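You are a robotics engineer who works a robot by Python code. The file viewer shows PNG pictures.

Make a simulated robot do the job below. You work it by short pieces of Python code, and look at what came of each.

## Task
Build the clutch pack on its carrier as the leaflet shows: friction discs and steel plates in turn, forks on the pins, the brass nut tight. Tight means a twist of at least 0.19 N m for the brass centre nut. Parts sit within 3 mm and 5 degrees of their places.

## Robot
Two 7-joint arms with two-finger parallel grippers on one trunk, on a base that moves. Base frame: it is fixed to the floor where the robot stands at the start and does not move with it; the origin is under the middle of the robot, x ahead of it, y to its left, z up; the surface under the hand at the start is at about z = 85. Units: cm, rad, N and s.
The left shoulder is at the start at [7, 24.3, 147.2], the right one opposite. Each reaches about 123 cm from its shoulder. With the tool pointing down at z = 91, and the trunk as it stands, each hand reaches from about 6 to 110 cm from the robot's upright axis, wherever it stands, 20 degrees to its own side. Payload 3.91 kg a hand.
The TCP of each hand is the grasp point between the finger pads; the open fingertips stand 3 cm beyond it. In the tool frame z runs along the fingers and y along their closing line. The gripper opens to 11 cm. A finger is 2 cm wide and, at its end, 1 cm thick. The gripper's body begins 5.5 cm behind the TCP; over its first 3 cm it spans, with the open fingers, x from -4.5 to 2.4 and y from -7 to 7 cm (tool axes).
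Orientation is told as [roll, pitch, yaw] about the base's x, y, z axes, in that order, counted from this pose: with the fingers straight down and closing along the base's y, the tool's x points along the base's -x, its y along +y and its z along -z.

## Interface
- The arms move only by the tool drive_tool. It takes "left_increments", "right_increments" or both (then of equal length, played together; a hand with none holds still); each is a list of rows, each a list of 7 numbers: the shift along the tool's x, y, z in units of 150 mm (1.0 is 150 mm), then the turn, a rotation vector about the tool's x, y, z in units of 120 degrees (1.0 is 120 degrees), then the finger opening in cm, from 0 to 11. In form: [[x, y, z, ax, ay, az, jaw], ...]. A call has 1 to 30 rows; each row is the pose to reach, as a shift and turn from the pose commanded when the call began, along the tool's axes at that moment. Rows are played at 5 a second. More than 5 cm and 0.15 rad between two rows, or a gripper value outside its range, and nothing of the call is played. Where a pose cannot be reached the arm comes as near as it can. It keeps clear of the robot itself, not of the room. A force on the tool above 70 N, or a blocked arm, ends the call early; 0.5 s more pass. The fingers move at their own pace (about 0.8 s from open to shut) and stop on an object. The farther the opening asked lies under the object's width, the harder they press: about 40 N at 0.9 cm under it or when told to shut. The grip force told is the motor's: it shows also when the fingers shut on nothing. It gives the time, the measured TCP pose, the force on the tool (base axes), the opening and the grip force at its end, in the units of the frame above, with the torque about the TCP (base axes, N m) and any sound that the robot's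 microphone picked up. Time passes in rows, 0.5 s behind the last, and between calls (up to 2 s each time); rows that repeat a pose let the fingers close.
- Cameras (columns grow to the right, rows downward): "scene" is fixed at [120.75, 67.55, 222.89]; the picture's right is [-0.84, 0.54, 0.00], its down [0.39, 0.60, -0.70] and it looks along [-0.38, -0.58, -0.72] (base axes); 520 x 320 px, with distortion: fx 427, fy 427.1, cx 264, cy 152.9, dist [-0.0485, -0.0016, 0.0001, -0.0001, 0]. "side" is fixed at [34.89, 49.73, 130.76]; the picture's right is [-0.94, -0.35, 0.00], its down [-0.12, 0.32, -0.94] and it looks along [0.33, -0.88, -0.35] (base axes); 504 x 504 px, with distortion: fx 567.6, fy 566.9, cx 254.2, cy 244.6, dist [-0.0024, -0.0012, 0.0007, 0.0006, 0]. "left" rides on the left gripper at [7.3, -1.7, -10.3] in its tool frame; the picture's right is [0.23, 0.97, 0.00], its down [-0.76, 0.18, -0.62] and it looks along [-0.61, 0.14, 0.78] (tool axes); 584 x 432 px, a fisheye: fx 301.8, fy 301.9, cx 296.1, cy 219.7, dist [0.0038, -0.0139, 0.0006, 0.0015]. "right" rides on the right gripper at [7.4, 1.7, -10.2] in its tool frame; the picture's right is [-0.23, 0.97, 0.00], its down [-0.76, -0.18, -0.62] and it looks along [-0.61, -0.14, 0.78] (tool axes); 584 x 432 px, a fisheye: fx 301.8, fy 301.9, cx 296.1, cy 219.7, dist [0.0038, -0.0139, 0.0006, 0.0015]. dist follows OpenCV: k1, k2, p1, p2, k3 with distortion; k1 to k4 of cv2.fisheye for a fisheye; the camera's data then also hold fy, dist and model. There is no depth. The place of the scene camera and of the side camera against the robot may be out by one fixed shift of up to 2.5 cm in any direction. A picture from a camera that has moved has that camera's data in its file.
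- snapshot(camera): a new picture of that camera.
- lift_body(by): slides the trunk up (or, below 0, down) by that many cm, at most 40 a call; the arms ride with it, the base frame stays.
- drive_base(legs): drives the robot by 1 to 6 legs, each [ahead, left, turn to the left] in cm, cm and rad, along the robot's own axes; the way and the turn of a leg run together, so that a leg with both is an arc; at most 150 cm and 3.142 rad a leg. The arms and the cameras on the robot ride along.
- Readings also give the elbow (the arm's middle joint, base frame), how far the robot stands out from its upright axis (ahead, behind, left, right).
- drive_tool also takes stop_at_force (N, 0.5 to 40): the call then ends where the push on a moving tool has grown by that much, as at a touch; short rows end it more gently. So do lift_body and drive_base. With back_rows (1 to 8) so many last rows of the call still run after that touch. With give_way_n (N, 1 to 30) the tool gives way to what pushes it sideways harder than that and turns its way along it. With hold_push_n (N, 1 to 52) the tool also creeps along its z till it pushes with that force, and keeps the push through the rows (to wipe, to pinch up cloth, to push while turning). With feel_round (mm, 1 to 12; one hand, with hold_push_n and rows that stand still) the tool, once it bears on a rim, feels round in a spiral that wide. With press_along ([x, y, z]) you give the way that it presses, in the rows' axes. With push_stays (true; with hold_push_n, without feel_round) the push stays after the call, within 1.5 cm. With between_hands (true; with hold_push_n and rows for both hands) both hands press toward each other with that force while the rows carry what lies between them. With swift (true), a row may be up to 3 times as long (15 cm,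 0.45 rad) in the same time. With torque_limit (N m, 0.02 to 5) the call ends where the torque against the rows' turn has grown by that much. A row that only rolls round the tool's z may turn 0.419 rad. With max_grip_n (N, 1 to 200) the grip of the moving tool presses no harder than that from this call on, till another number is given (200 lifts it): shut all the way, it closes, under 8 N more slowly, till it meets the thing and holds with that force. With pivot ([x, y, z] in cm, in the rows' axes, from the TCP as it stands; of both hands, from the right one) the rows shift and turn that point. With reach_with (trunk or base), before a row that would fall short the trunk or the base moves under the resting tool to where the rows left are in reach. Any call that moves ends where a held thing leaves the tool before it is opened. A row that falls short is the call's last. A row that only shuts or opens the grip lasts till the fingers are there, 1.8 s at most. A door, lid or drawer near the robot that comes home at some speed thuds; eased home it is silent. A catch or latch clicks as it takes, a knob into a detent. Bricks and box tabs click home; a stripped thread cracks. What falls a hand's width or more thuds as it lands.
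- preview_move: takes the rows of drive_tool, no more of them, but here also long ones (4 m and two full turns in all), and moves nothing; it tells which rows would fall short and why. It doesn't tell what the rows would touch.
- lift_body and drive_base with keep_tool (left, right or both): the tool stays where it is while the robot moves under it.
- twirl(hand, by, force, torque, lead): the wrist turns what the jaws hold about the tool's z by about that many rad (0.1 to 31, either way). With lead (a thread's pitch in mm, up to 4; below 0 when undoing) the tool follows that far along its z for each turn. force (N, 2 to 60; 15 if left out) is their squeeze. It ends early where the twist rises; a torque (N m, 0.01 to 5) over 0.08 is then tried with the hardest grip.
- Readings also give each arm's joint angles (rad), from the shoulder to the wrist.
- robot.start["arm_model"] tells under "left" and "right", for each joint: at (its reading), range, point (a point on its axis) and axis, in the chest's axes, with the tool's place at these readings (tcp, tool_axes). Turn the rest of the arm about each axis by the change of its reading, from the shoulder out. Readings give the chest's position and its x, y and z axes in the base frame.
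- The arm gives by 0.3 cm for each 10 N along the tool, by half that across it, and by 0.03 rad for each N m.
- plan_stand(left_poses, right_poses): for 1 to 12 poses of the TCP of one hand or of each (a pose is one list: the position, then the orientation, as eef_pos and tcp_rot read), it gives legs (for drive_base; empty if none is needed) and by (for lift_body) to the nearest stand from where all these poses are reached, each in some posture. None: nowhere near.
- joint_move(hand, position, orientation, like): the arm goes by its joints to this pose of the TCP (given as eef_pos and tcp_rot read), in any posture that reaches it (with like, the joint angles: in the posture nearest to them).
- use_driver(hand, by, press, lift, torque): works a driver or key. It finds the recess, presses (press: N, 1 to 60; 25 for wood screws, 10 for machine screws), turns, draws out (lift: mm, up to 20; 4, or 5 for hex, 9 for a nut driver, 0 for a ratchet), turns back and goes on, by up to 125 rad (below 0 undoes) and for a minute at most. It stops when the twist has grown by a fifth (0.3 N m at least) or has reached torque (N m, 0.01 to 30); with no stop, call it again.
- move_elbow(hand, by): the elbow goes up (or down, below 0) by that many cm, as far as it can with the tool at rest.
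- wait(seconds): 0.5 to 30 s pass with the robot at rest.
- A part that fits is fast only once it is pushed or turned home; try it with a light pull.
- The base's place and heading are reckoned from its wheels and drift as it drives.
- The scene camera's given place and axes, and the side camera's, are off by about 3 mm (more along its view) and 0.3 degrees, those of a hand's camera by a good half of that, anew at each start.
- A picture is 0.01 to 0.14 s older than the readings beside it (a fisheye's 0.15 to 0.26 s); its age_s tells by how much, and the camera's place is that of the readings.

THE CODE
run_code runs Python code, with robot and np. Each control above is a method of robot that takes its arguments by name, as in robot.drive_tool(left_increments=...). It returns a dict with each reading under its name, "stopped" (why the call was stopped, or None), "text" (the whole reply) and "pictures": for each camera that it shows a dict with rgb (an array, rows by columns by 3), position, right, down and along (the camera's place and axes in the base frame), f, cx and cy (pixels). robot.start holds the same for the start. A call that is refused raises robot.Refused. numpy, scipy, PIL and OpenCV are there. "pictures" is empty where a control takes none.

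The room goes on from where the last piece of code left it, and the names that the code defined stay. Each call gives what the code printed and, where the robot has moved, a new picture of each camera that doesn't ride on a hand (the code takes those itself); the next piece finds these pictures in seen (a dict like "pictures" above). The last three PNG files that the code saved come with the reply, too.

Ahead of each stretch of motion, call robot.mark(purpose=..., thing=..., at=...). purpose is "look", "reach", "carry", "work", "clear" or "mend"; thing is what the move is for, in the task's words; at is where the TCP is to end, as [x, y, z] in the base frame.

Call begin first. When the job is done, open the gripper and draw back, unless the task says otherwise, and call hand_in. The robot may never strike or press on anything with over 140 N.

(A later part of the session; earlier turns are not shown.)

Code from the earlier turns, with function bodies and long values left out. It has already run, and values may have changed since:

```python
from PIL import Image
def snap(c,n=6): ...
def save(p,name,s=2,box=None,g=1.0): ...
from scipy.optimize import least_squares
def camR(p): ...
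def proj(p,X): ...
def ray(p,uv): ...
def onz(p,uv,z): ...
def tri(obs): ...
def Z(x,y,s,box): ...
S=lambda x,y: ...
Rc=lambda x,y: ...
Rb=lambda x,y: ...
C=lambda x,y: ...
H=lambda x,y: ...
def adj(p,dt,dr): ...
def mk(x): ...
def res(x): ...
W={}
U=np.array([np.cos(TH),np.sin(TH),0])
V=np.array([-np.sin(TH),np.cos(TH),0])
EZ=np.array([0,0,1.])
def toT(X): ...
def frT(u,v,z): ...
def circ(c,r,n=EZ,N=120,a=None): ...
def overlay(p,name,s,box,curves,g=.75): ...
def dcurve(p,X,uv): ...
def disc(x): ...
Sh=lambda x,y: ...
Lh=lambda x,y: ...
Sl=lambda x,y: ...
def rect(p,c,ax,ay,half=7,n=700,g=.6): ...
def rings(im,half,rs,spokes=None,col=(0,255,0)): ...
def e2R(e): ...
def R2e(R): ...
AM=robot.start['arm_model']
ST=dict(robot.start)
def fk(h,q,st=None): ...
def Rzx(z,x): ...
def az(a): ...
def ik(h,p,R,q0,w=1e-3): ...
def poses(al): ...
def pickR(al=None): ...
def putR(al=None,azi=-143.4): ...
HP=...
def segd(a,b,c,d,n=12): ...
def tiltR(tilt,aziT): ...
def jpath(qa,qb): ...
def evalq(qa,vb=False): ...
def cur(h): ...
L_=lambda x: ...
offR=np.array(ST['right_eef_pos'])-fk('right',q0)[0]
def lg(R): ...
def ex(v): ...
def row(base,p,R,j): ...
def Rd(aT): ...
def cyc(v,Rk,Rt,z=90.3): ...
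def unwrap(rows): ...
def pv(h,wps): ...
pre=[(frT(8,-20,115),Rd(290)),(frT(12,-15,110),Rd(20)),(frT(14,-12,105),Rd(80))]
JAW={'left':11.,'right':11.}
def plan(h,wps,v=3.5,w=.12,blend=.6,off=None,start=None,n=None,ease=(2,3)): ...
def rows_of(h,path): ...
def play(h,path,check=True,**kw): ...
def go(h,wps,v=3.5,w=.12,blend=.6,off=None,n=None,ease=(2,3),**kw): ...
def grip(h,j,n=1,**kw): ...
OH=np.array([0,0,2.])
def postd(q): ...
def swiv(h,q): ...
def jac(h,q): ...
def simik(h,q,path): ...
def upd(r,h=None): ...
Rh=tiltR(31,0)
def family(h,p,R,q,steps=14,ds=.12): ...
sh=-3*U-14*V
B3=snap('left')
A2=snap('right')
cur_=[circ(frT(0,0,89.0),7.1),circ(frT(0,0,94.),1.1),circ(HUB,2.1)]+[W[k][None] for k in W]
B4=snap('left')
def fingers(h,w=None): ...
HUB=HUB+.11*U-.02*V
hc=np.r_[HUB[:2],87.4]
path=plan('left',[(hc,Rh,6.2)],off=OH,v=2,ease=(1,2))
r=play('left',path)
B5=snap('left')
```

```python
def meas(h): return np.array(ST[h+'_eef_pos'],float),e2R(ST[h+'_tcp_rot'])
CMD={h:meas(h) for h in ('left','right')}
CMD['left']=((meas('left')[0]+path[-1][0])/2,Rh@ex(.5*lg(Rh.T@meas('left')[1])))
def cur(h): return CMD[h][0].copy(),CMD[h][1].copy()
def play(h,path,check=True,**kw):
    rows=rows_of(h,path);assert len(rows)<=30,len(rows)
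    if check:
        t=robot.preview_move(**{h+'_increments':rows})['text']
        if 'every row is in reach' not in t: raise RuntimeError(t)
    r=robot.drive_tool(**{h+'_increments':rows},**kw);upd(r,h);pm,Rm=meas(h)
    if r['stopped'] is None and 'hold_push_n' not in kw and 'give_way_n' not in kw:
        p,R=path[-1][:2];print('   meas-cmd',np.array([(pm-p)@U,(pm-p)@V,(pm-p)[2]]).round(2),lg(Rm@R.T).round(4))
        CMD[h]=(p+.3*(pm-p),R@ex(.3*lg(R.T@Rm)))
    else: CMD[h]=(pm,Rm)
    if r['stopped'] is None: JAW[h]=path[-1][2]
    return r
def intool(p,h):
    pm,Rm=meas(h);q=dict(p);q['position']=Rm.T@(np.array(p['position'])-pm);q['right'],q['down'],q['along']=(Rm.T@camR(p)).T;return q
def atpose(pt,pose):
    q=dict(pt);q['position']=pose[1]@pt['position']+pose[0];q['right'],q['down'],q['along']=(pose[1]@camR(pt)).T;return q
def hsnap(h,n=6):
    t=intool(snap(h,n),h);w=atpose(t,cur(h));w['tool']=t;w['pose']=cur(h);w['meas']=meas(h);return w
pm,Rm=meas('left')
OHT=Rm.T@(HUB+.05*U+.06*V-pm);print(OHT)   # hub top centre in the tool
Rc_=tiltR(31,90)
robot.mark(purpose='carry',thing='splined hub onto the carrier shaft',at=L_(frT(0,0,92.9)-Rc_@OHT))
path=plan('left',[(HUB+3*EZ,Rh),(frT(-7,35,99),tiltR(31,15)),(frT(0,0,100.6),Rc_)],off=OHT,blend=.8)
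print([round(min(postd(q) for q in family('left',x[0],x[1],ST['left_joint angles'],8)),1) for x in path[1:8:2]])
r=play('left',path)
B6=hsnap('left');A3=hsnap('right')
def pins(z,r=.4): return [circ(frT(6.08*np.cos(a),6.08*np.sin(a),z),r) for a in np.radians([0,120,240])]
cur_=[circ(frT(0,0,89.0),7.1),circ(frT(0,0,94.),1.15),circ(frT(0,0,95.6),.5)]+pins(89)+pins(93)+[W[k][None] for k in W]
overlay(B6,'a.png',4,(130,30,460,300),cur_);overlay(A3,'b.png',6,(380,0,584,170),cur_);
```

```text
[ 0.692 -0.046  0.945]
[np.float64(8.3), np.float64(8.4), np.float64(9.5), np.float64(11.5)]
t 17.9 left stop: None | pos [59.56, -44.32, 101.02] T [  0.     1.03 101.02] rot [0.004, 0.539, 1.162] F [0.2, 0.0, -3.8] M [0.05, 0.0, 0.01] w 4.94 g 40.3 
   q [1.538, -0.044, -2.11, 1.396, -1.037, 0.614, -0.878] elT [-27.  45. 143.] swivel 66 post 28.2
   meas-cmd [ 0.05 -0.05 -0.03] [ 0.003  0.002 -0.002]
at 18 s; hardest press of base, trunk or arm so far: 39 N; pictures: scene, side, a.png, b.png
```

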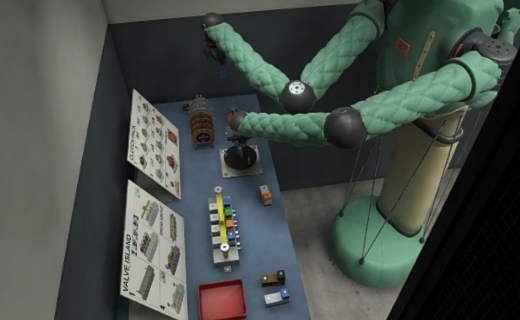

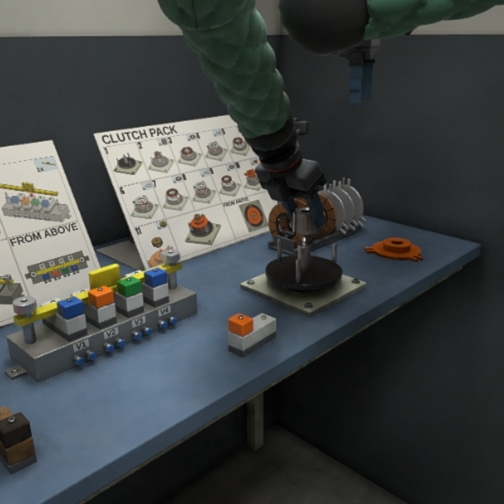

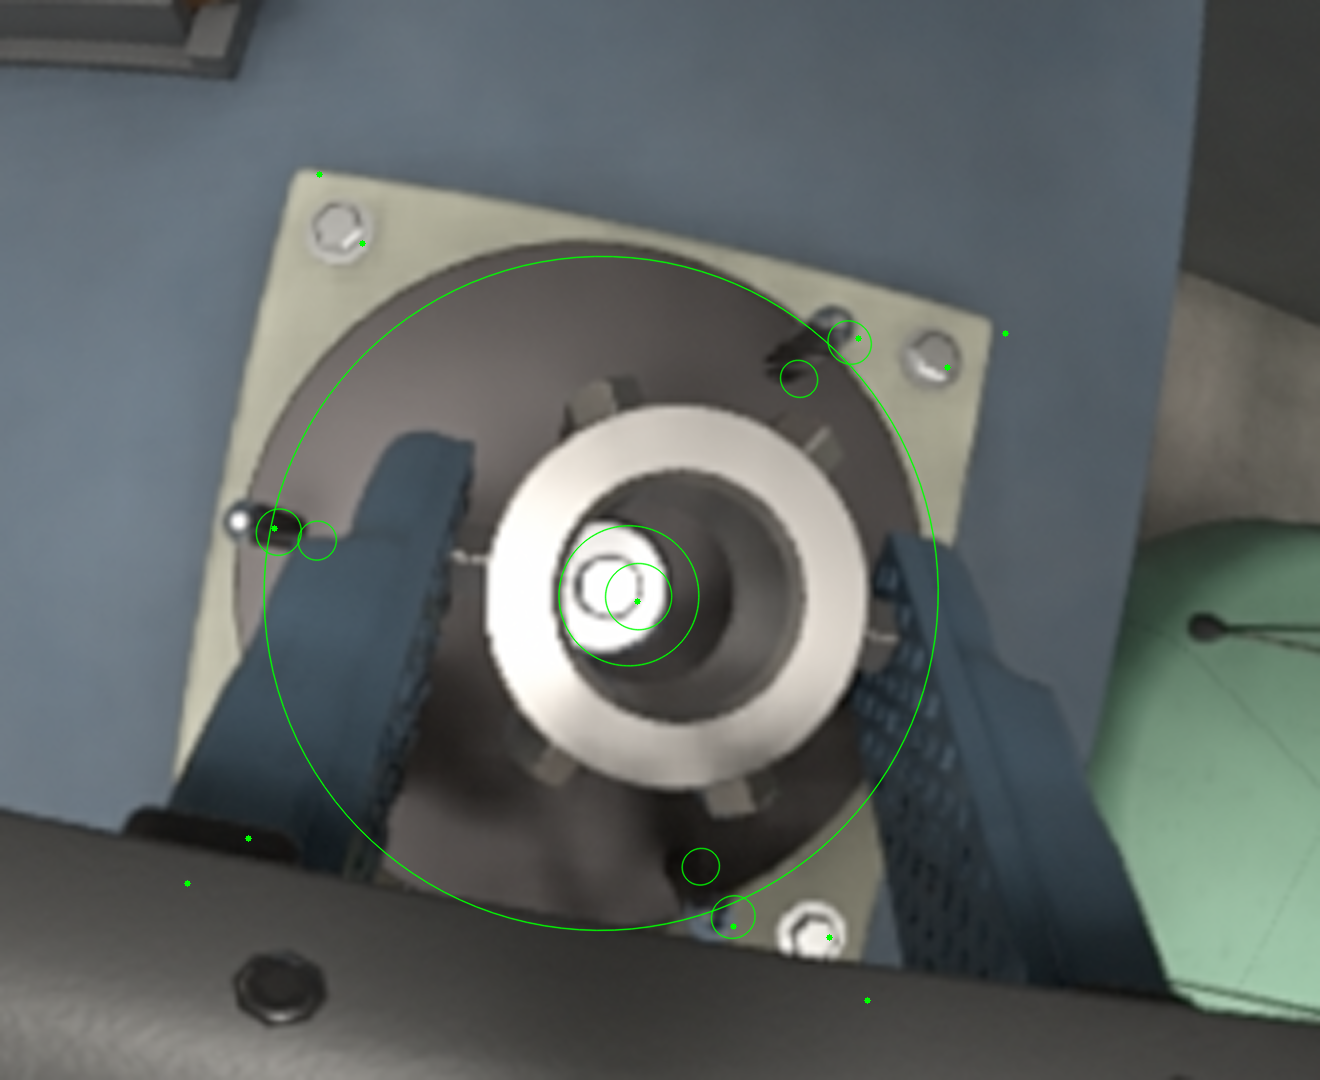

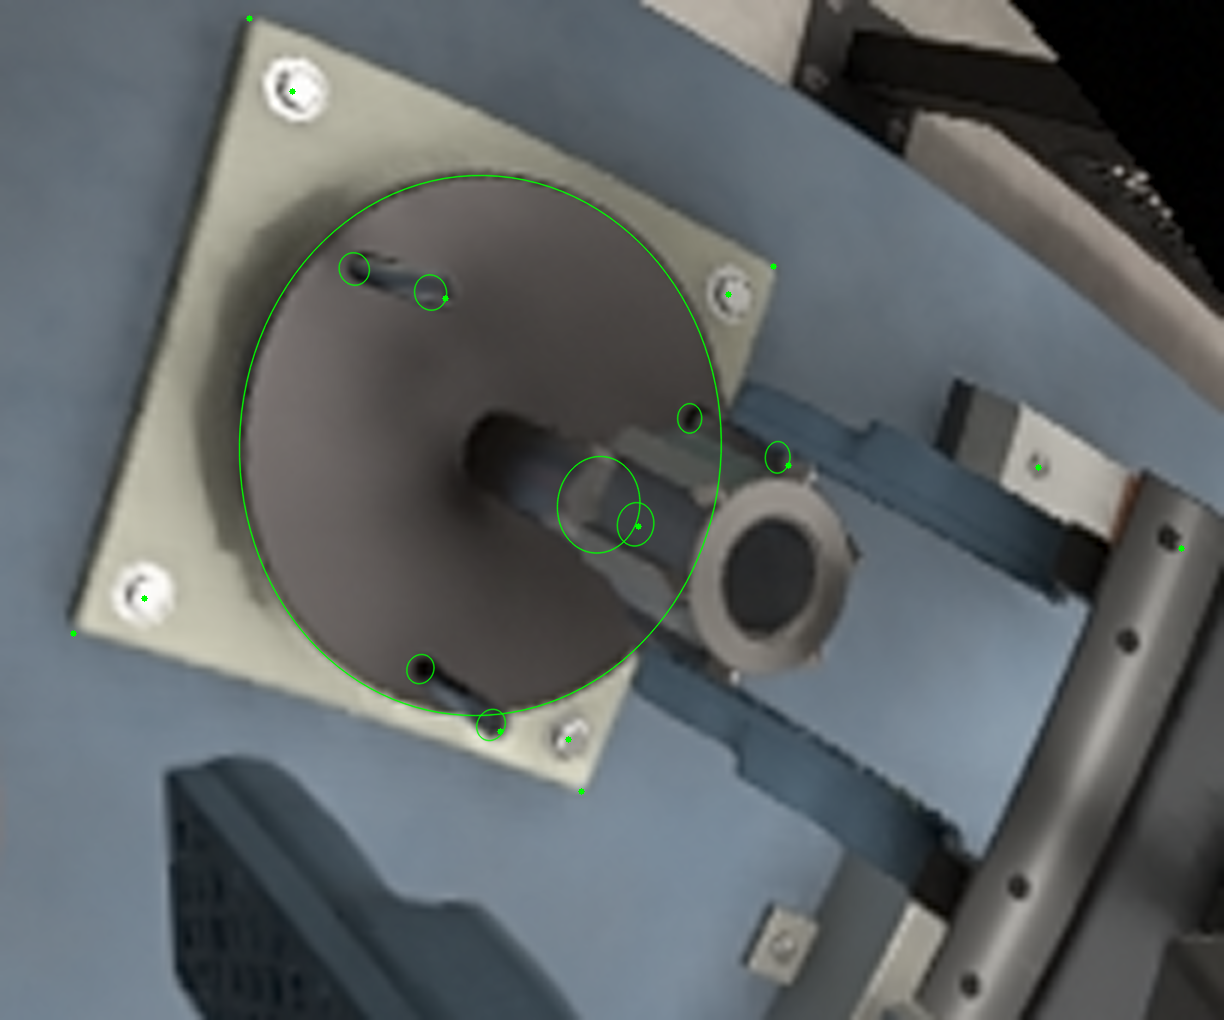

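```python
def pnp(p,ptsuv=(),curves=(),st=.5,sr=.01,px=.5):
    def f(x):
        q=adj(p,x[:3],x[3:]);r=[x[:3]/st,x[3:]/sr]
        for X,uv in ptsuv: r.append((proj(q,X)-uv)/px)
        for X,uv in curves: r.append(dcurve(q,X,uv)/px)
        return np.concatenate(r)
    s=least_squares(f,np.zeros(6),loss='soft_l1',x_scale=[1,1,1,.02,.02,.02]);print('pnp',s.x,'rms px %.2f'%(np.sqrt(np.mean(s.fun[6:]**2))*px));return adj(p,s.x[:3],s.x[3:])
def pin(a,z): a=np.radians(a);return frT(6.1*np.cos(a),6.1*np.sin(a),z)
z=lambda x,y:Z(x,y,4,(130,30))
B6c=pnp(B6,[(frT(7,-7,86.6),z(339,229)),(frT(-7,-7,86.6),z(934,356)),(frT(-7,7,86.6),z(813,936)),(pin(0,93.5),z(239,521)),(pin(240,93.1),z(832,328)),(frT(0,0,95.6),z(609,587))],
   [(circ(frT(0,0,89),7.1),[z(*x) for x in [(580,241),(400,291),(280,415),(236,580),(760,292),(880,415),(920,520)]])])
def fitc(p,uv,c0,r,n=EZ,free='xyr'):
    def mk_(x):
        c=np.array(c0,float)+np.array([x[0],x[1],x[2] if 'z' in free else 0]);return c,r+(x[3] if 'r' in free else 0)
    s=least_squares(lambda x:np.r_[dcurve(p,circ(*mk_(x),n),uv),1e-3*x],np.zeros(4),loss='soft_l1',f_scale=.5);c,rr=mk_(s.x);return c,rr,np.sqrt(np.mean(s.fun**2))
for nm,uv,c0,rr,fr in [('top',[(678,404),(487,596),(678,790),(868,596),(545,459),(815,462),(813,733),(542,733)],frT(0,0,100.6),2.15,'xyr'),
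    ('boretop',[(680,469),(552,596),(680,722),(806,596)],frT(0,0,100.6),1.4,'xyr'),
    ('borebot',[(733,596),(705,530),(640,507),(705,660),(640,685)],frT(0,0,96.7),1.3,'xyr'),
    ('shaft',[(668,587),(605,521),(605,652),(650,540),(650,634)],frT(0,0,94),1.1,'xyr')]:
    for cam in (B6,B6c):
        c,r_,e=fitc(cam,[z(*x) for x in uv],c0,rr,free=fr);print(nm,toT(c),round(r_,3),round(e,2))
c,_,_=fitc(B6c,[z(*x) for x in [(678,404),(487,596),(678,790),(868,596)]],frT(0,0,100.6),2.15)
for uv in [(456,556),(895,638),(829,428),(606,381),(530,766),(757,810)]:
    d=toT(onz(B6c,z(*uv),100.55))-toT(c);print(np.hypot(*d[:2]).round(2),np.degrees(np.arctan2(d[1],d[0])).round(1))
```

```text
pnp [-0.415  0.119 -0.41   0.006  0.001  0.003] rms px 0.36
top [  0.011  -0.027 100.6  ] 2.13 0.12
top [ -0.405  -0.007 100.6  ] 2.065 0.11
boretop [  0.026  -0.044 100.6  ] 1.4 0.11
boretop [ -0.39   -0.024 100.6  ] 1.357 0.11
borebot [ 0.016 -0.012 96.7  ] 1.266 0.06
borebot [-0.425  0.027 96.7  ] 1.236 0.06
shaft [ 0.436 -0.059 94.   ] 1.077 0.12
shaft [-0.027 -0.003 94.   ] 1.055 0.12
2.42 0.6
2.43 -178.8
2.47 -119.5
2.45 -59.5
2.41 59.2
2.47 121.5
at 18 s; hardest press of base, trunk or arm so far: 39 N; pictures: none, as the robot has not moved
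```

```python
p_,R_=cur('left');Rn=ex([0,0,np.radians(-.6)])@R_;c_=p_+R_@OHT+.41*U-.02*V
r=go('left',[(c_-1.2*EZ,Rn),(c_-8.2*EZ,Rn)],off=OHT,v=.5,ease=(1,4),stop_at_force=7)
B7=hsnap('left');A4=hsnap('right')
overlay(B7,'a.png',3,(80,0,520,300),cur_);overlay(A4,'b.png',6,(380,0,584,170),cur_);print(toT(cur('left')[0]+cur('left')[1]@OHT))
```

```text
t 22.4 left stop: stopped in row 20 (left hand): the force on the tool changed by as much as was asked; the commanded pose now lies on the row's line, as far along as the tool got | pos [59.95, -44.45, 93.37] T [ 0.41  1.06 93.37] rot [0.004, 0.543, 1.152] F [0.2, -0.3, -2.6] M [0.0, -0.05, -0.03] w 4.94 g 40.1 
   q [1.414, -0.066, -2.117, 1.281, -1.065, 0.613, -0.962] elT [-27.  44. 137.] swivel 69 post 29.4
   extra {'stopped in row 20 (left hand)': "the force on the tool changed by as much as was asked; the commanded pose now lies on the row's line, as far along as the tool got"}
[ 0.444 -0.02  92.918]
at 22 s; hardest press of base, trunk or arm so far: 39 N; pictures: scene, side, a.png, b.png
```

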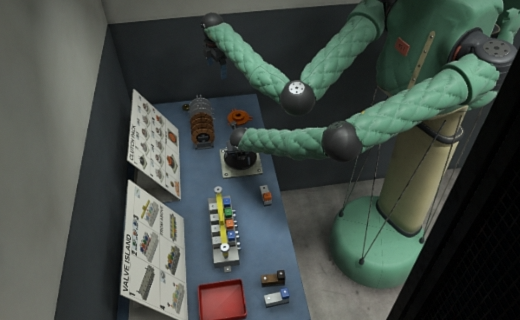

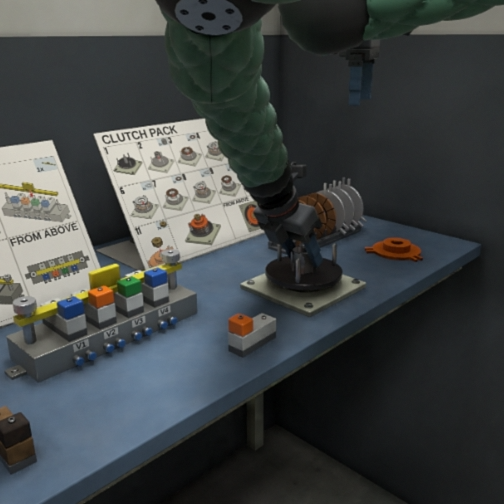

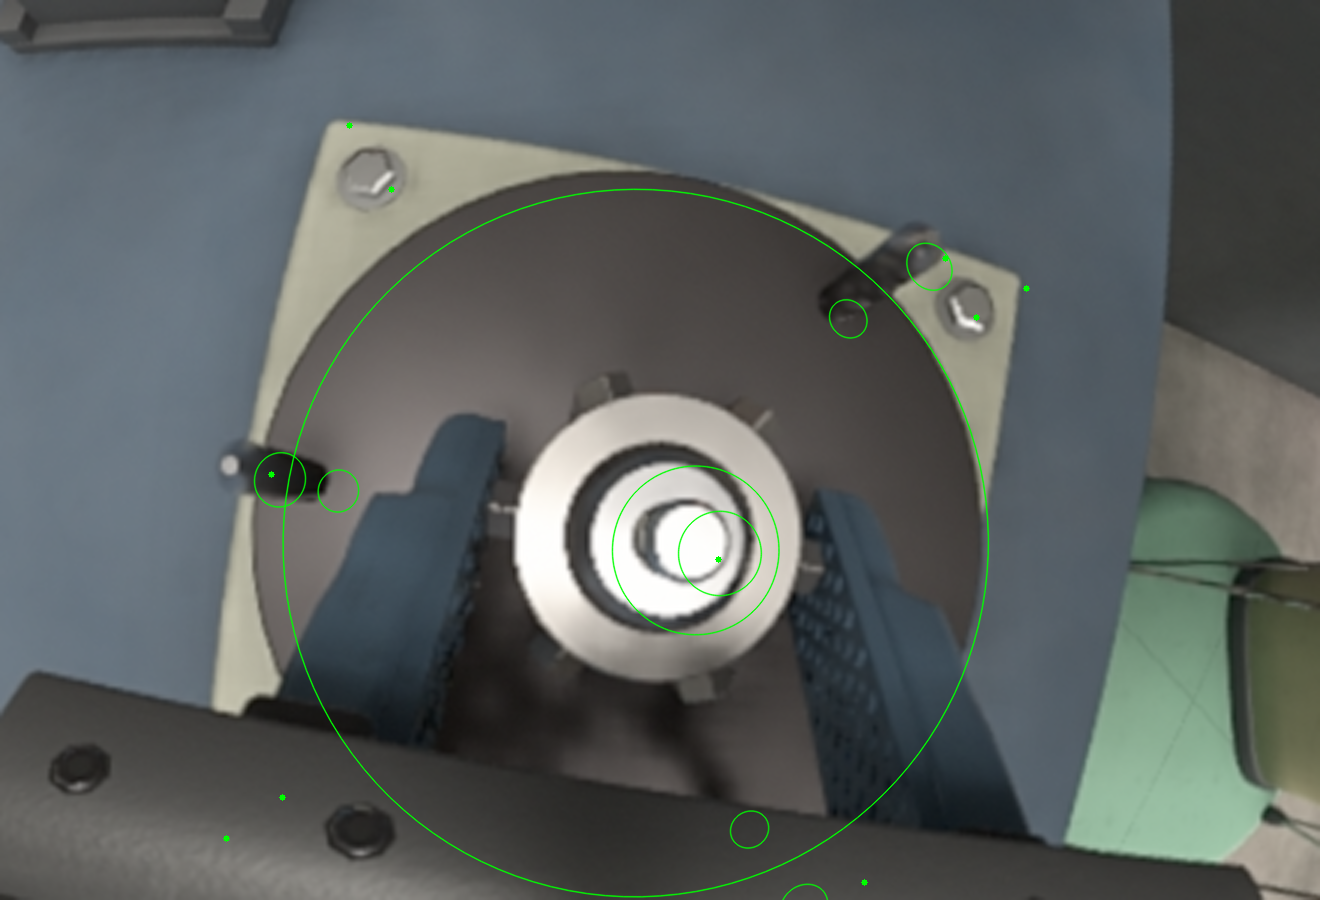

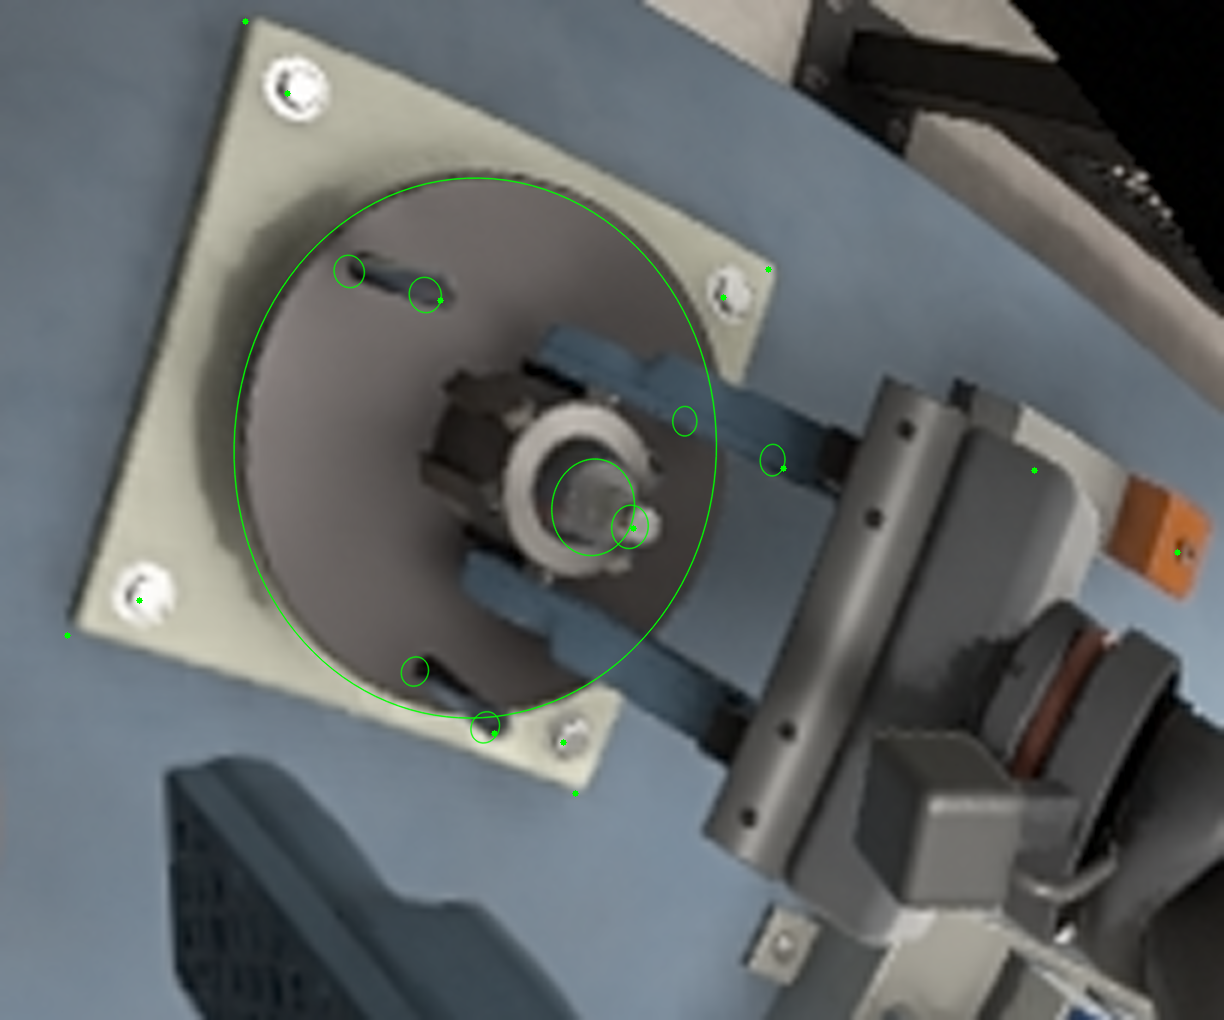

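```python
p_,R_=cur('left');po=frT(0,17,99.5);Ro=tiltR(54,90)
robot.mark(purpose='clear',thing='splined hub',at=L_(po))
JAW['left']=6.2
path=[(p_,R_,6.2)]*2+plan('left',[(p_-5*R_[:,2],R_),(po,Ro)])
print([round(min(postd(q) for q in family('left',x[0],x[1],ST['left_joint angles'],8)),1) for x in path[-1:]])
r=play('left',path)
B8=hsnap('left');overlay(B8,'a.png',2,(0,0,584,432),cur_)
pv('right',pre+cyc(-12.1,pickR(),putR())+cyc(-33.6,pickR(),putR()));
```

```text
[np.float64(10.5)]
t 25.2 left stop: None | pos [65.73, -29.61, 99.61] T [-0.18 16.98 99.61] rot [-0.001, 0.937, 1.161] F [0.3, -0.3, -0.3] M [-0.02, 0.02, 0.03] w 6.17 g 0.1 
   q [1.243, 0.311, -1.775, 1.384, -0.833, 0.768, -1.428] elT [-38.  61. 129.] swivel 88 post 9.6
   meas-cmd [-0.18 -0.02  0.11] [ 0.005 -0.003 -0.001]
every row is in reach
at 25 s; hardest press of base, trunk or arm so far: 39 N; pictures: scene, side, a.png
```

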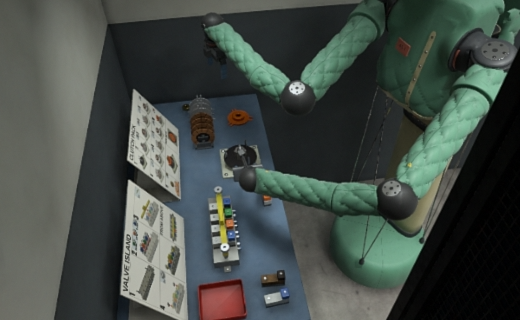

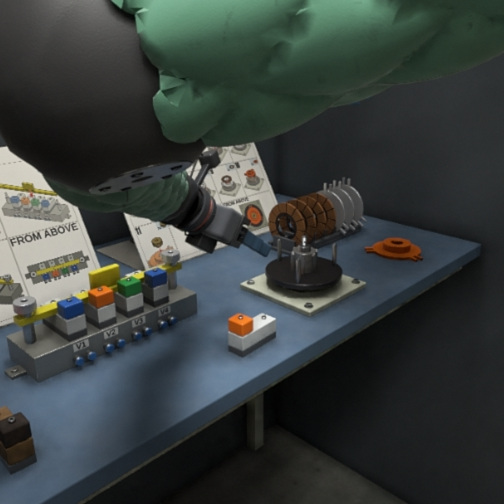

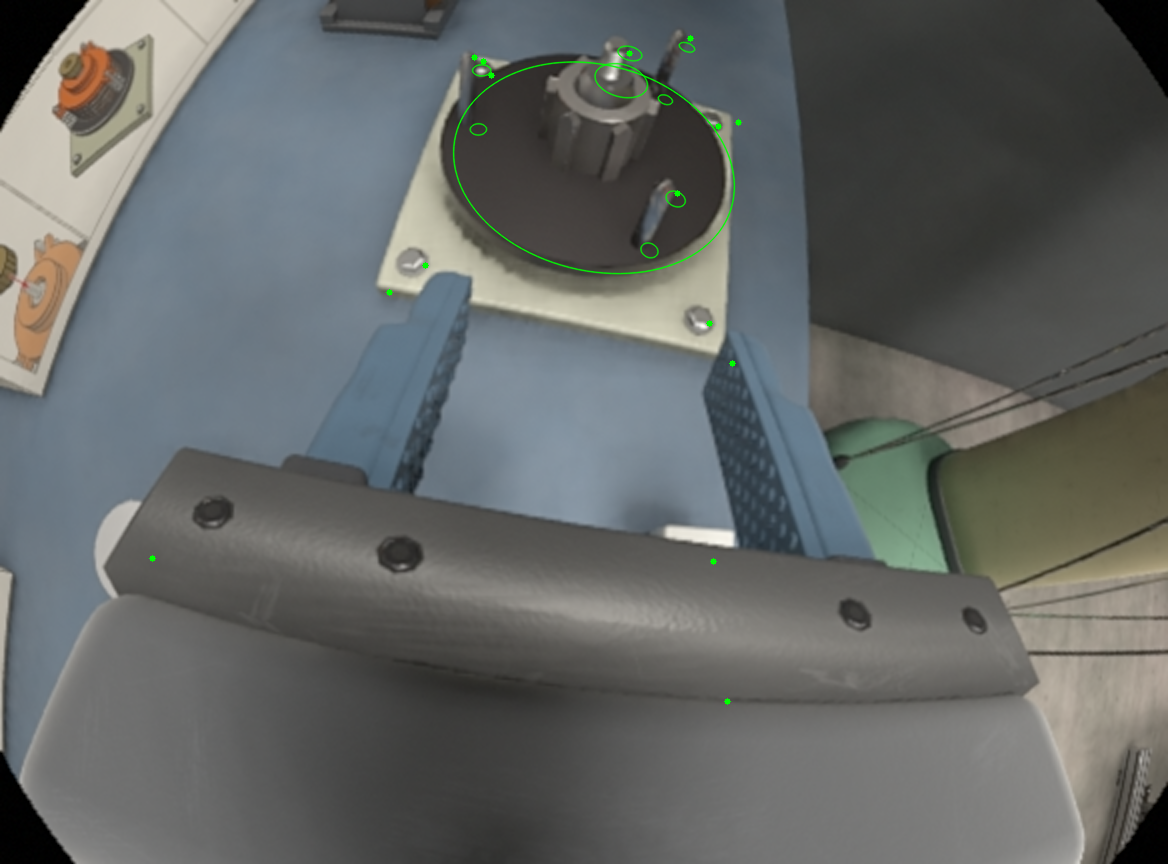

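```python
AL=26;Rp=pickR();Rt=putR();OD=np.array([-.35,0,2.35])
RU=14.85;RZ=91.22;SL={'F1':-12.1,'F2':-15.7,'F3':-19.3,'F4':-22.9,'S1':-26.47,'S2':-30.07,'S3':-33.65}
CMD['right']=meas('right')
c=frT(RU,SL['F1'],RZ)
robot.mark(purpose='reach',thing='first friction disc',at=L_(c-Rp@OD))
p_,R_=cur('right');s0=p_+R_@OD;e0=c+6*EZ
wps=[]
for t in np.linspace(0,1,7)[1:]:
    aT=203.4+246.6*t;Rz_=Rd(aT)@ex(t**2*lg(Rd(90).T@Rp));wps.append((s0+(e0-s0)*t+EZ*4*np.sin(np.pi*t),Rz_))
wps.append((c+3*EZ,Rp))
path=plan('right',wps,off=OD,w=.19,v=2);print(len(path))
print(min(toT(HP@x[1].T+x[0])[:,1].min() for x in path))
try: r=play('right',path,swift=True)
except robot.Refused as e: print(e)
A5=hsnap('right')
def rackc(names): return [circ(frT(RU,SL[k]+.25,RZ),5.,V) for k in names]
overlay(A5,'a.png',3,(70,0,520,330),rackc(['F1','F2'])+fingers('right'));
```

```text
27
-31.301279233215165
t 31.5 right stop: None | pos [68.51, -61.07, 96.31] T [ 14.87 -10.79  96.31] rot [0.001, -0.456, -1.983] F [-0.2, 0.2, 0.3] M [0.0, 0.02, 0.01] w 11.01 g 0.0 
   q [0.571, -0.23, 0.646, 1.508, 2.18, 1.705, -1.881] elT [-34.   6. 104.] swivel 148 
   meas-cmd [ 0.02 -0.04  0.13] [-0.002  0.    -0.003]
at 32 s; hardest press of base, trunk or arm so far: 39 N; pictures: scene, side, a.png
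```

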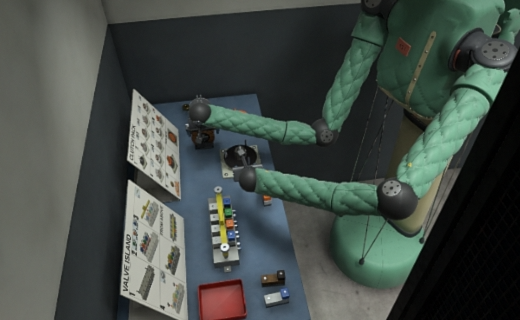

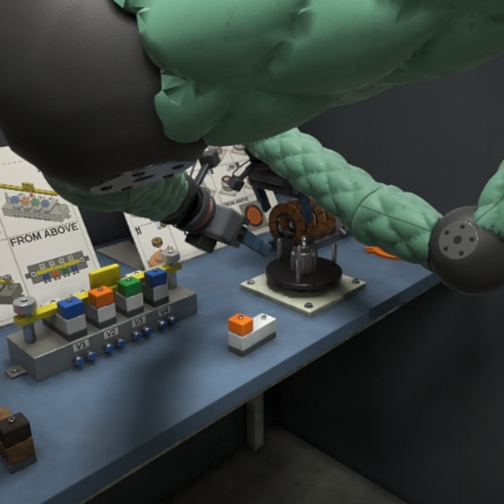

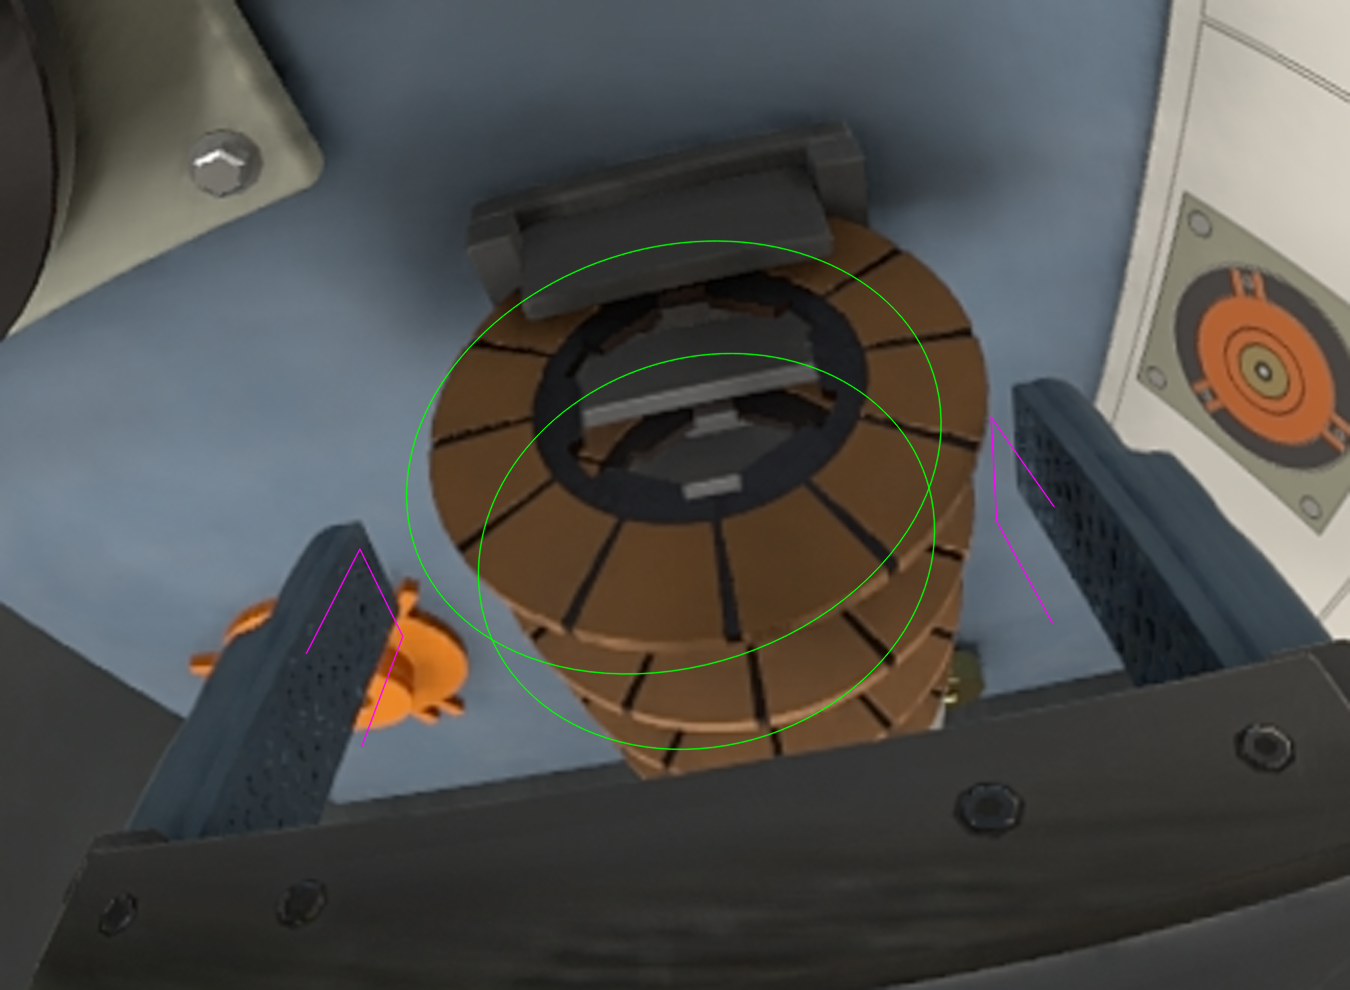

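```python
save(A5,'a.png',10,(160,160,240,240),.55);save(A5,'b.png',10,(385,110,465,190),.55)
Image.fromarray(rings(rect(A5,frT(RU+.6,-11.4,RZ),-U,EZ,6,1000,.55),6,[2.85,5])).save('c.png')
c=frT(RU,SL['F1'],RZ)
pv('right',[(x-R@OD,R) for x,R in [(c,Rp),(c+9*EZ,Rp),(frT(0,0,98),Rt),(frT(0,0,89.9),Rt)]]);
```

```text
right hand would fall short: row 3, 4 (row 3: the arm would meet the robot's body; short by 12.3 cm and 1.1 rad; another posture of the arm reaches the last pose; with reach_with the robot looks for a place from which the rows are in reach)
at 32 s; hardest press of base, trunk or arm so far: 39 N; pictures: scene, side, a.png, b.png, c.png
```

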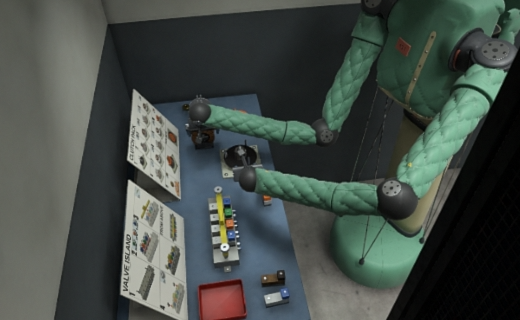

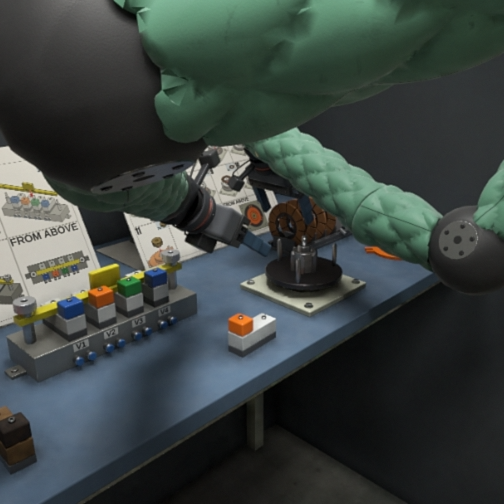

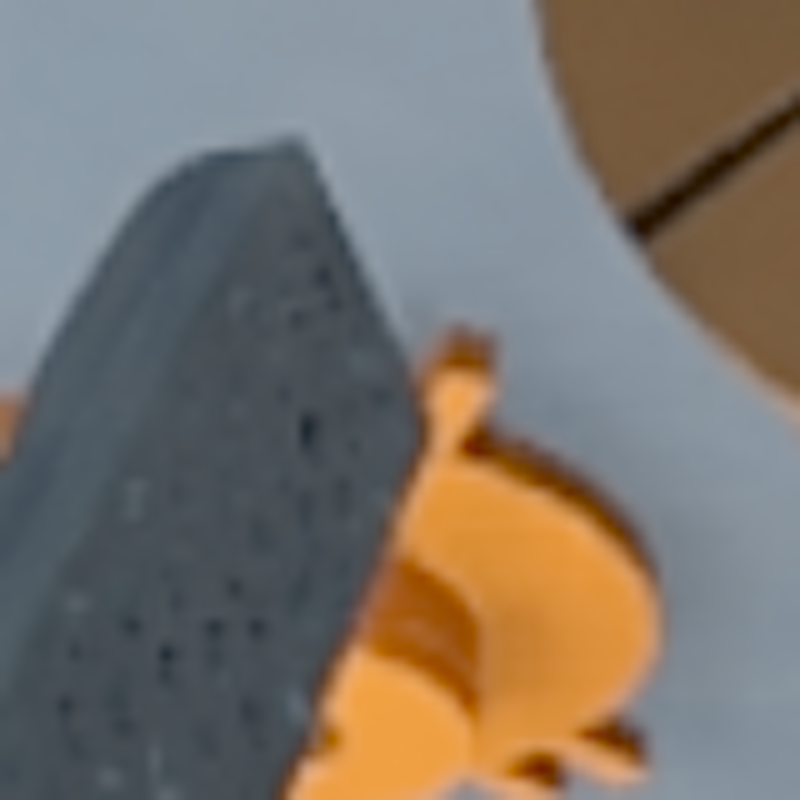

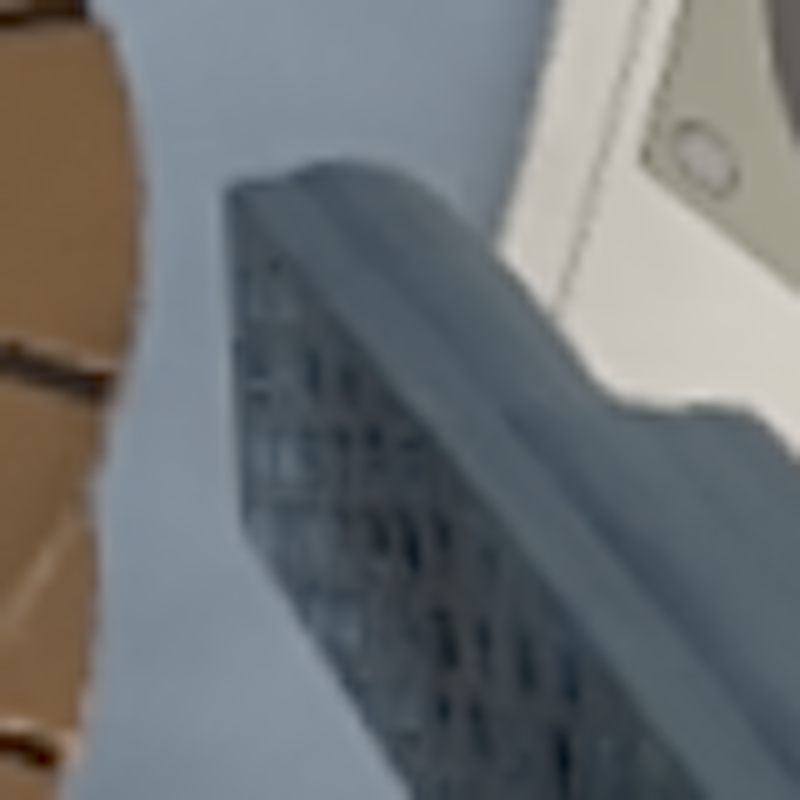

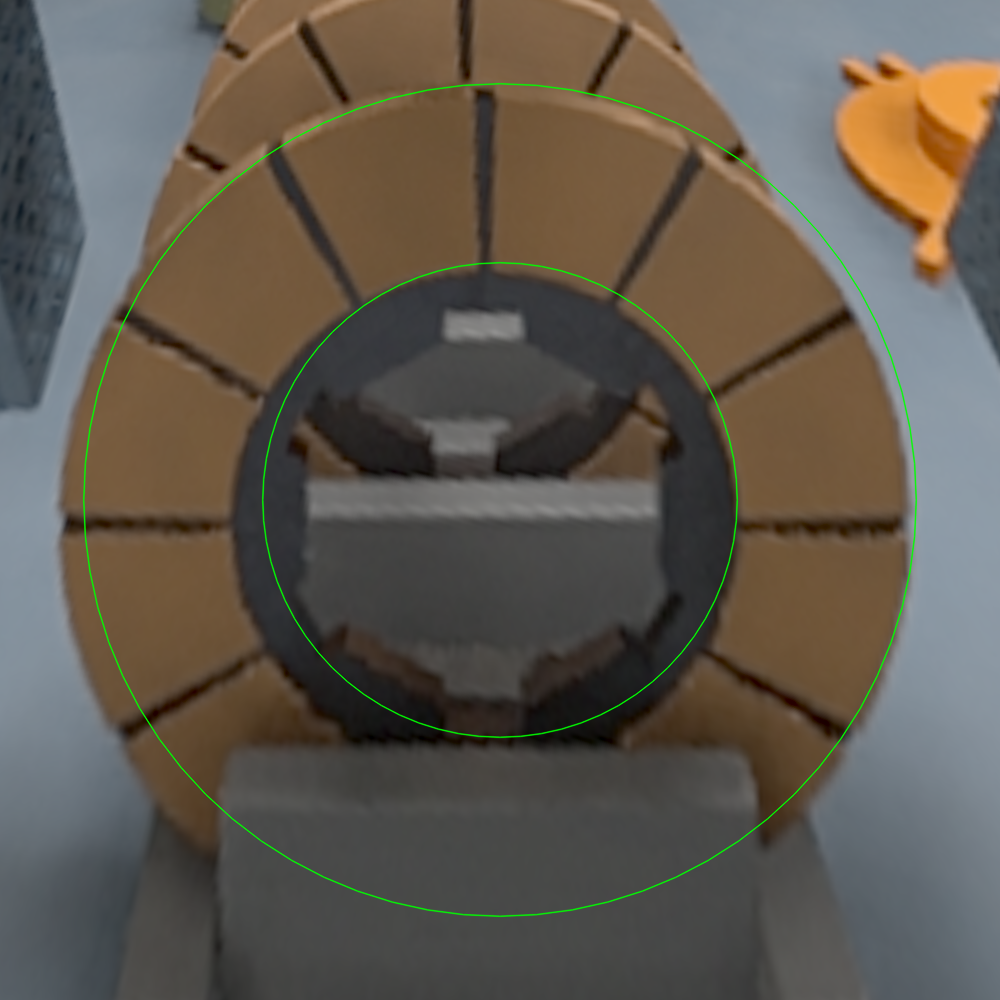

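```python
lo,hi=np.array(AM['right']['range']).T
keys={'F1':(frT(RU,-12.1,RZ),Rp),'F1up':(frT(8,-12.1,100),Rp),'S3':(frT(RU,-33.6,RZ),Rp),'mid':(frT(2,-8,100),Rp@ex(.5*lg(Rp.T@Rt))),'hover':(frT(0,0,98),Rt),'put':(frT(0,0,89.9),Rt)}
rng=np.random.default_rng(1)
for k,(c,R) in keys.items():
    L=[]
    for i in range(40):
        q,e=ik('right',c-R@OD-offR,R,rng.uniform(lo,hi))
        if e<.01: L.append(np.r_[swiv('right',q)%360,toT(fk('right',q)[2][3]),q,np.minimum(q-lo,hi-q).min()])
    L=np.array(L);print(k)
    for sg in (1,-1):
        M=L[np.sign(L[:,9])==sg];M=M[np.argsort(M[:,0])];last=-99
        for m in M:
            if m[0]-last>12 and m[0]<240: print('  ',m[:4].round(0),m[4:].round(2));last=m[0]
```

```text
F1
   [ 49. -16.  17. 147.] [ 1.61 -0.27  2.4   1.47  0.73  0.57 -1.72  0.13]
   [139. -35.  10. 106.] [ 0.62 -0.31  0.8   1.47  2.07  1.58 -1.91  0.1 ]
   [234. -24. -35. 111.] [ 0.51  0.67 -0.56  1.47 -2.68  1.93 -0.88  0.08]
   [ 65. -20.  21. 140.] [ 1.47 -0.39  2.14  1.47 -2.05 -0.72  1.22  0.01]
   [127. -33.  15. 111.] [ 0.73 -0.39  0.99  1.47 -1.21 -1.45  1.17  0.01]
   [195. -33. -19. 100.] [ 0.38  0.26  0.02  1.47 -0.23 -1.98  1.76  0.02]
F1up
   [157. -39.   4. 101.] [ 0.44 -0.2   0.49  1.75  2.25  1.91 -1.93  0.1 ]
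   [ 41. -18.  18. 158.] [ 1.84 -0.3   2.54  1.75 -2.54 -0.44  1.43  0.02]
   [139. -39.  13. 106.] [ 0.58 -0.39  0.73  1.75 -1.11 -1.71  1.08  0.01]
   [153. -39.   6. 102.] [ 0.47 -0.25  0.54  1.75 -0.95 -1.87  1.18  0.14]
S3
   [ 37.  -7.  -2. 151.] [ 1.7   0.12  2.55  1.48  0.37  0.35 -1.75  0.01]
   [156. -32.  -6. 101.] [ 0.51 -0.01  0.79  1.48  2.35  1.63 -2.05  0.38]
   [170. -34. -13. 100.] [ 0.41  0.1   0.62  1.48  2.53  1.74 -1.93  0.27]
   [ 39.  -7.  -1. 150.] [ 1.68  0.11  2.53  1.48 -2.69 -0.36  1.33  0.04]
   [ 69. -12.   9. 138.] [ 1.44 -0.13  2.13  1.48 -1.87 -0.64  0.84  0.28]
   [158. -32.  -6. 101.] [ 0.5  -0.    0.78  1.48 -0.78 -1.64  1.1   0.37]
   [183. -35. -20.  99.] [ 0.34  0.23  0.45  1.48 -0.41 -1.82  1.36  0.19]
mid
   [ 59. -20.  21. 152.] [ 1.72 -0.39  2.3   2.01  2.06  1.14 -2.72  0.01]
   [222. -41. -43. 105.] [ 0.05  0.66 -0.02  2.01 -2.32  1.62 -0.6   0.39]
   [ 39. -15.  12. 162.] [ 1.9  -0.18  2.56  2.01 -1.17 -0.87  0.27  0.01]
   [ 52. -18.  19. 156.] [ 1.79 -0.32  2.39  2.01 -1.12 -1.05  0.37  0.08]
   [141. -42.  12. 103.] [ 0.49 -0.39  0.84  2.01 -0.3  -1.98  1.34  0.01]
hover
   [ 47. -14.  14. 148.] [ 1.64 -0.2   2.55  2.01  2.5   1.74 -2.82  0.02]
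   [ 65. -20.  21. 140.] [ 1.47 -0.39  2.32  2.01  2.7   1.88 -2.58  0.01]
   [ 48. -14.  14. 147.] [ 1.63 -0.21  2.54  2.01 -0.64 -1.75  0.33  0.03]
   [188. -58. -21.  93.] [-0.1   0.09  0.35  2.01  1.   -1.23  2.22  0.49]
   [233. -49. -49. 106.] [-0.19  0.71 -0.08  2.01  1.15 -0.63  2.62  0.38]
put
   [ 53. -15.  15. 139.] [ 1.46 -0.23  2.5   1.88  2.62  1.76 -2.77  0.06]
   [194. -60. -24.  94.] [-0.15  0.13  0.29  1.88 -2.06  1.08 -1.03  0.53]
   [211. -57. -36.  97.] [-0.2   0.37  0.11  1.88 -1.97  0.84 -0.89  0.64]
   [ 50. -14.  14. 140.] [ 1.49 -0.2   2.55  1.88 -0.56 -1.73  0.33  0.02]
   [ 65. -20.  20. 134.] [ 1.35 -0.36  2.34  1.88 -0.37 -1.83  0.53  0.04]
   [184. -60. -18.  93.] [-0.1   0.01  0.39  1.88  1.02 -1.2   2.03  0.41]
   [201. -59. -30.  95.] [-0.17  0.23  0.21  1.88  1.12 -0.98  2.17  0.63]
   [224. -54. -43. 101.] [-0.2   0.54 -0.03  1.88  1.22 -0.67  2.35  0.64]
at 32 s; hardest press of base, trunk or arm so far: 39 N; pictures: none, as the robot has not moved
```

```python
TR=A5['tool'];TL=B6['tool'];print(TR['position'],TL['position'])
za=lambda x,y:Z(x,y,10,(160,160));zb=lambda x,y:Z(x,y,10,(385,110));z3=lambda x,y:Z(x,y,3,(70,0));z4=lambda x,y:Z(x,y,4,(150,80));z7=lambda x,y:Z(x,y,3,(80,0))
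def f(x,vb=False):
    r_=adj(TR,x[0:3],x[3:6]);l_=adj(TL,x[6:9],x[9:12]);hw,dy,tz,sx,sz,s1,s2=x[12:19]
    ob=[(r_,[hw,-5.5-dy,tz],za(297,133)),(r_,[-hw,-5.5-dy,tz],za(430,412)),(r_,[hw,5.5+dy,tz],zb(224,181)),(r_,[-hw,5.5+dy,tz],zb(241,528)),
        (r_,[sx,-s2,sz],z3(117,914)),(r_,[sx,-s1,sz],z3(301,903)),(r_,[sx,s1,sz],z3(989,808)),(r_,[sx,s2,sz],z3(1264,747)),
        (l_,[hw,-3.53-dy,tz],z4(306,227)),(l_,[hw,3.53+dy,tz],z4(887,352)),(l_,[-hw,3.53+dy,tz],z4(837,476)),
        (l_,[hw,-5.5-dy,tz],H(374,260)),(l_,[-hw,-5.5-dy,tz],H(372,327)),(l_,[hw,5.5+dy,tz],H(811,352)),(l_,[-hw,5.5+dy,tz],H(783,409)),
        (l_,[sx,-s2,sz],z7(80,768)),(l_,[sx,-s1,sz],z7(360,831)),(l_,[sx,s1,sz],H(855,614)),(l_,[sx,s2,sz],H(974,620))]
    e=np.concatenate([proj(c,X)-uv for c,X,uv in ob])
    if vb: print(e)
    return np.r_[e/.5,x[0:3]/.17,x[3:6]/.003,x[6:9]/.17,x[9:12]/.003,(tz-3)/.1,(hw-1)/.1,dy/.2,(sx-2.4)/.2]
s=least_squares(f,np.r_[np.zeros(12),1,0,3,2.4,-6,2.7,5]);print(s.x);f(s.x,True)
MNT={'right':adj(TR,s.x[0:3],s.x[3:6]),'left':adj(TL,s.x[6:9],s.x[9:12])}
def hsnap(h,n=6):
    t=dict(MNT[h]);t['rgb']=snap(h,n)['rgb'];w=atpose(t,cur(h));w['tool']=t;w['pose']=cur(h);w['meas']=meas(h);return w
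# groove ends picked in the rectified picture
def unrect(p,c,ax,ay,half,n,x,y): return proj(p,np.asarray(c)+(x/(n-1)*2-1)*half*ax+(1-y/(n-1)*2)*half*ay)
ur=lambda x,y:unrect(A5,frT(RU+.6,-11.4,RZ),-U,EZ,6,1000,x,y)
G=[(0,5,ur(906,525)),(30,5,ur(851,314)),(60,5,ur(695,157)),(90,5,ur(485,100)),(120,5,ur(275,156)),(150,5,ur(119,312)),(180,5,ur(61,523)),(210,5,ur(122,735)),(330,5,ur(846,736)),
   (0,3,ur(737,525)),(30,3,ur(706,398)),(60,3,ur(613,305)),(90,3,ur(485,270)),(120,3,ur(358,305)),(150,3,ur(265,397)),(180,3,ur(232,524)),(210,3,ur(267,651)),(330,3,ur(702,652))]
A5n=hsnap('right')
def DR(x): return ex(x[3:6])@np.c_[-U,EZ,V]
def f(x): return np.concatenate([proj(A5n,x[:3]+DR(x)@np.array([np.cos(np.radians(a)),np.sin(np.radians(a)),0])*(5 if r==5 else x[6]))-uv for a,r,uv in G])
s=least_squares(f,np.r_[frT(15,-12,91),0,0,0,3]);print(toT(s.x[:3]),np.degrees([s.x[3:6]@U,s.x[3:6]@V,s.x[5]]),s.x[6],np.abs(s.fun).max())
print('bolt',toT(onz(A5n,z3(220,168),86.7)))
```

```text
[  7.496   1.815 -10.202] [  7.279  -1.772 -10.44 ]
[-0.436 -0.293 -0.21   0.001 -0.001 -0.003 -0.158  0.05   0.132 -0.    -0.001 -0.002  0.967  0.191  3.027  2.392 -6.579  2.549  4.641]
[ 0.017 -0.157  0.341  0.747  0.06   0.125 -0.147 -0.655 -0.049  0.063 -0.068 -0.073  0.065  0.016 -0.128  0.091 -0.223 -0.093  0.46  -0.216  0.297
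 -1.045  0.483  0.189 -0.304  0.682 -0.26   0.332 -0.195  0.39  -0.142 -0.027  0.089 -0.08  -0.045  0.004 -0.059  0.025]
[ 15.348 -11.556  91.477] [ 0.192 -0.008  0.167] 2.9973065770646454 0.721220028599646
bolt [ 7.286 -6.832 86.7  ]
at 32 s; hardest press of base, trunk or arm so far: 39 N; pictures: none, as the robot has not moved
```

```python
ROFF=.5*U+.28*V+.26*EZ
c=frT(RU,SL['F1'],RZ)+ROFF
path=plan('right',[(c+1.8*EZ,Rp),(c,Rp)],off=OD,v=1.0,ease=(1,2));print(len(path))
r=play('right',path,stop_at_force=6)
if r['stopped'] is None:
    A6=hsnap('right',3)
    grip('right',8.5)
    A7=hsnap('right')
    a=overlay(A6,'a.png',3,(120,40,480,280),[circ(c+.26*V,5,V)]);overlay(A7,'b.png',4,(140,50,480,280),[circ(c+.26*V,5,V)]);
```

```text
5
t 34.0 right stop: None | pos [69.11, -61.02, 93.62] T [ 15.4  -10.51  93.62] rot [0.003, -0.456, -1.983] F [0.1, -0.5, -0.7] M [0.0, 0.01, 0.0] w 11.01 g 0.1 
   q [0.567, -0.225, 0.656, 1.457, 2.189, 1.667, -1.847] elT [-34.   6. 104.] swivel 148 
   meas-cmd [ 0.05 -0.03  0.18] [-0.003 -0.002 -0.003]
t 34.6 right stop: None | pos [69.06, -60.97, 93.43] T [ 15.33 -10.48  93.43] rot [0.001, -0.457, -1.974] F [0.5, -0.3, 0.4] M [0.04, 0.01, 0.0] w 10.24 g 39.8 
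   q [0.565, -0.225, 0.654, 1.457, 2.19, 1.663, -1.854] elT [-34.   6. 104.] swivel 148 
   extra {'left_mean force': [0.3, 0.07, 0.37], 'right_mean force': [-0.17, 0.13, -0.09]}
at 35 s; hardest press of base, trunk or arm so far: 39 N; pictures: scene, side, a.png, b.png
```

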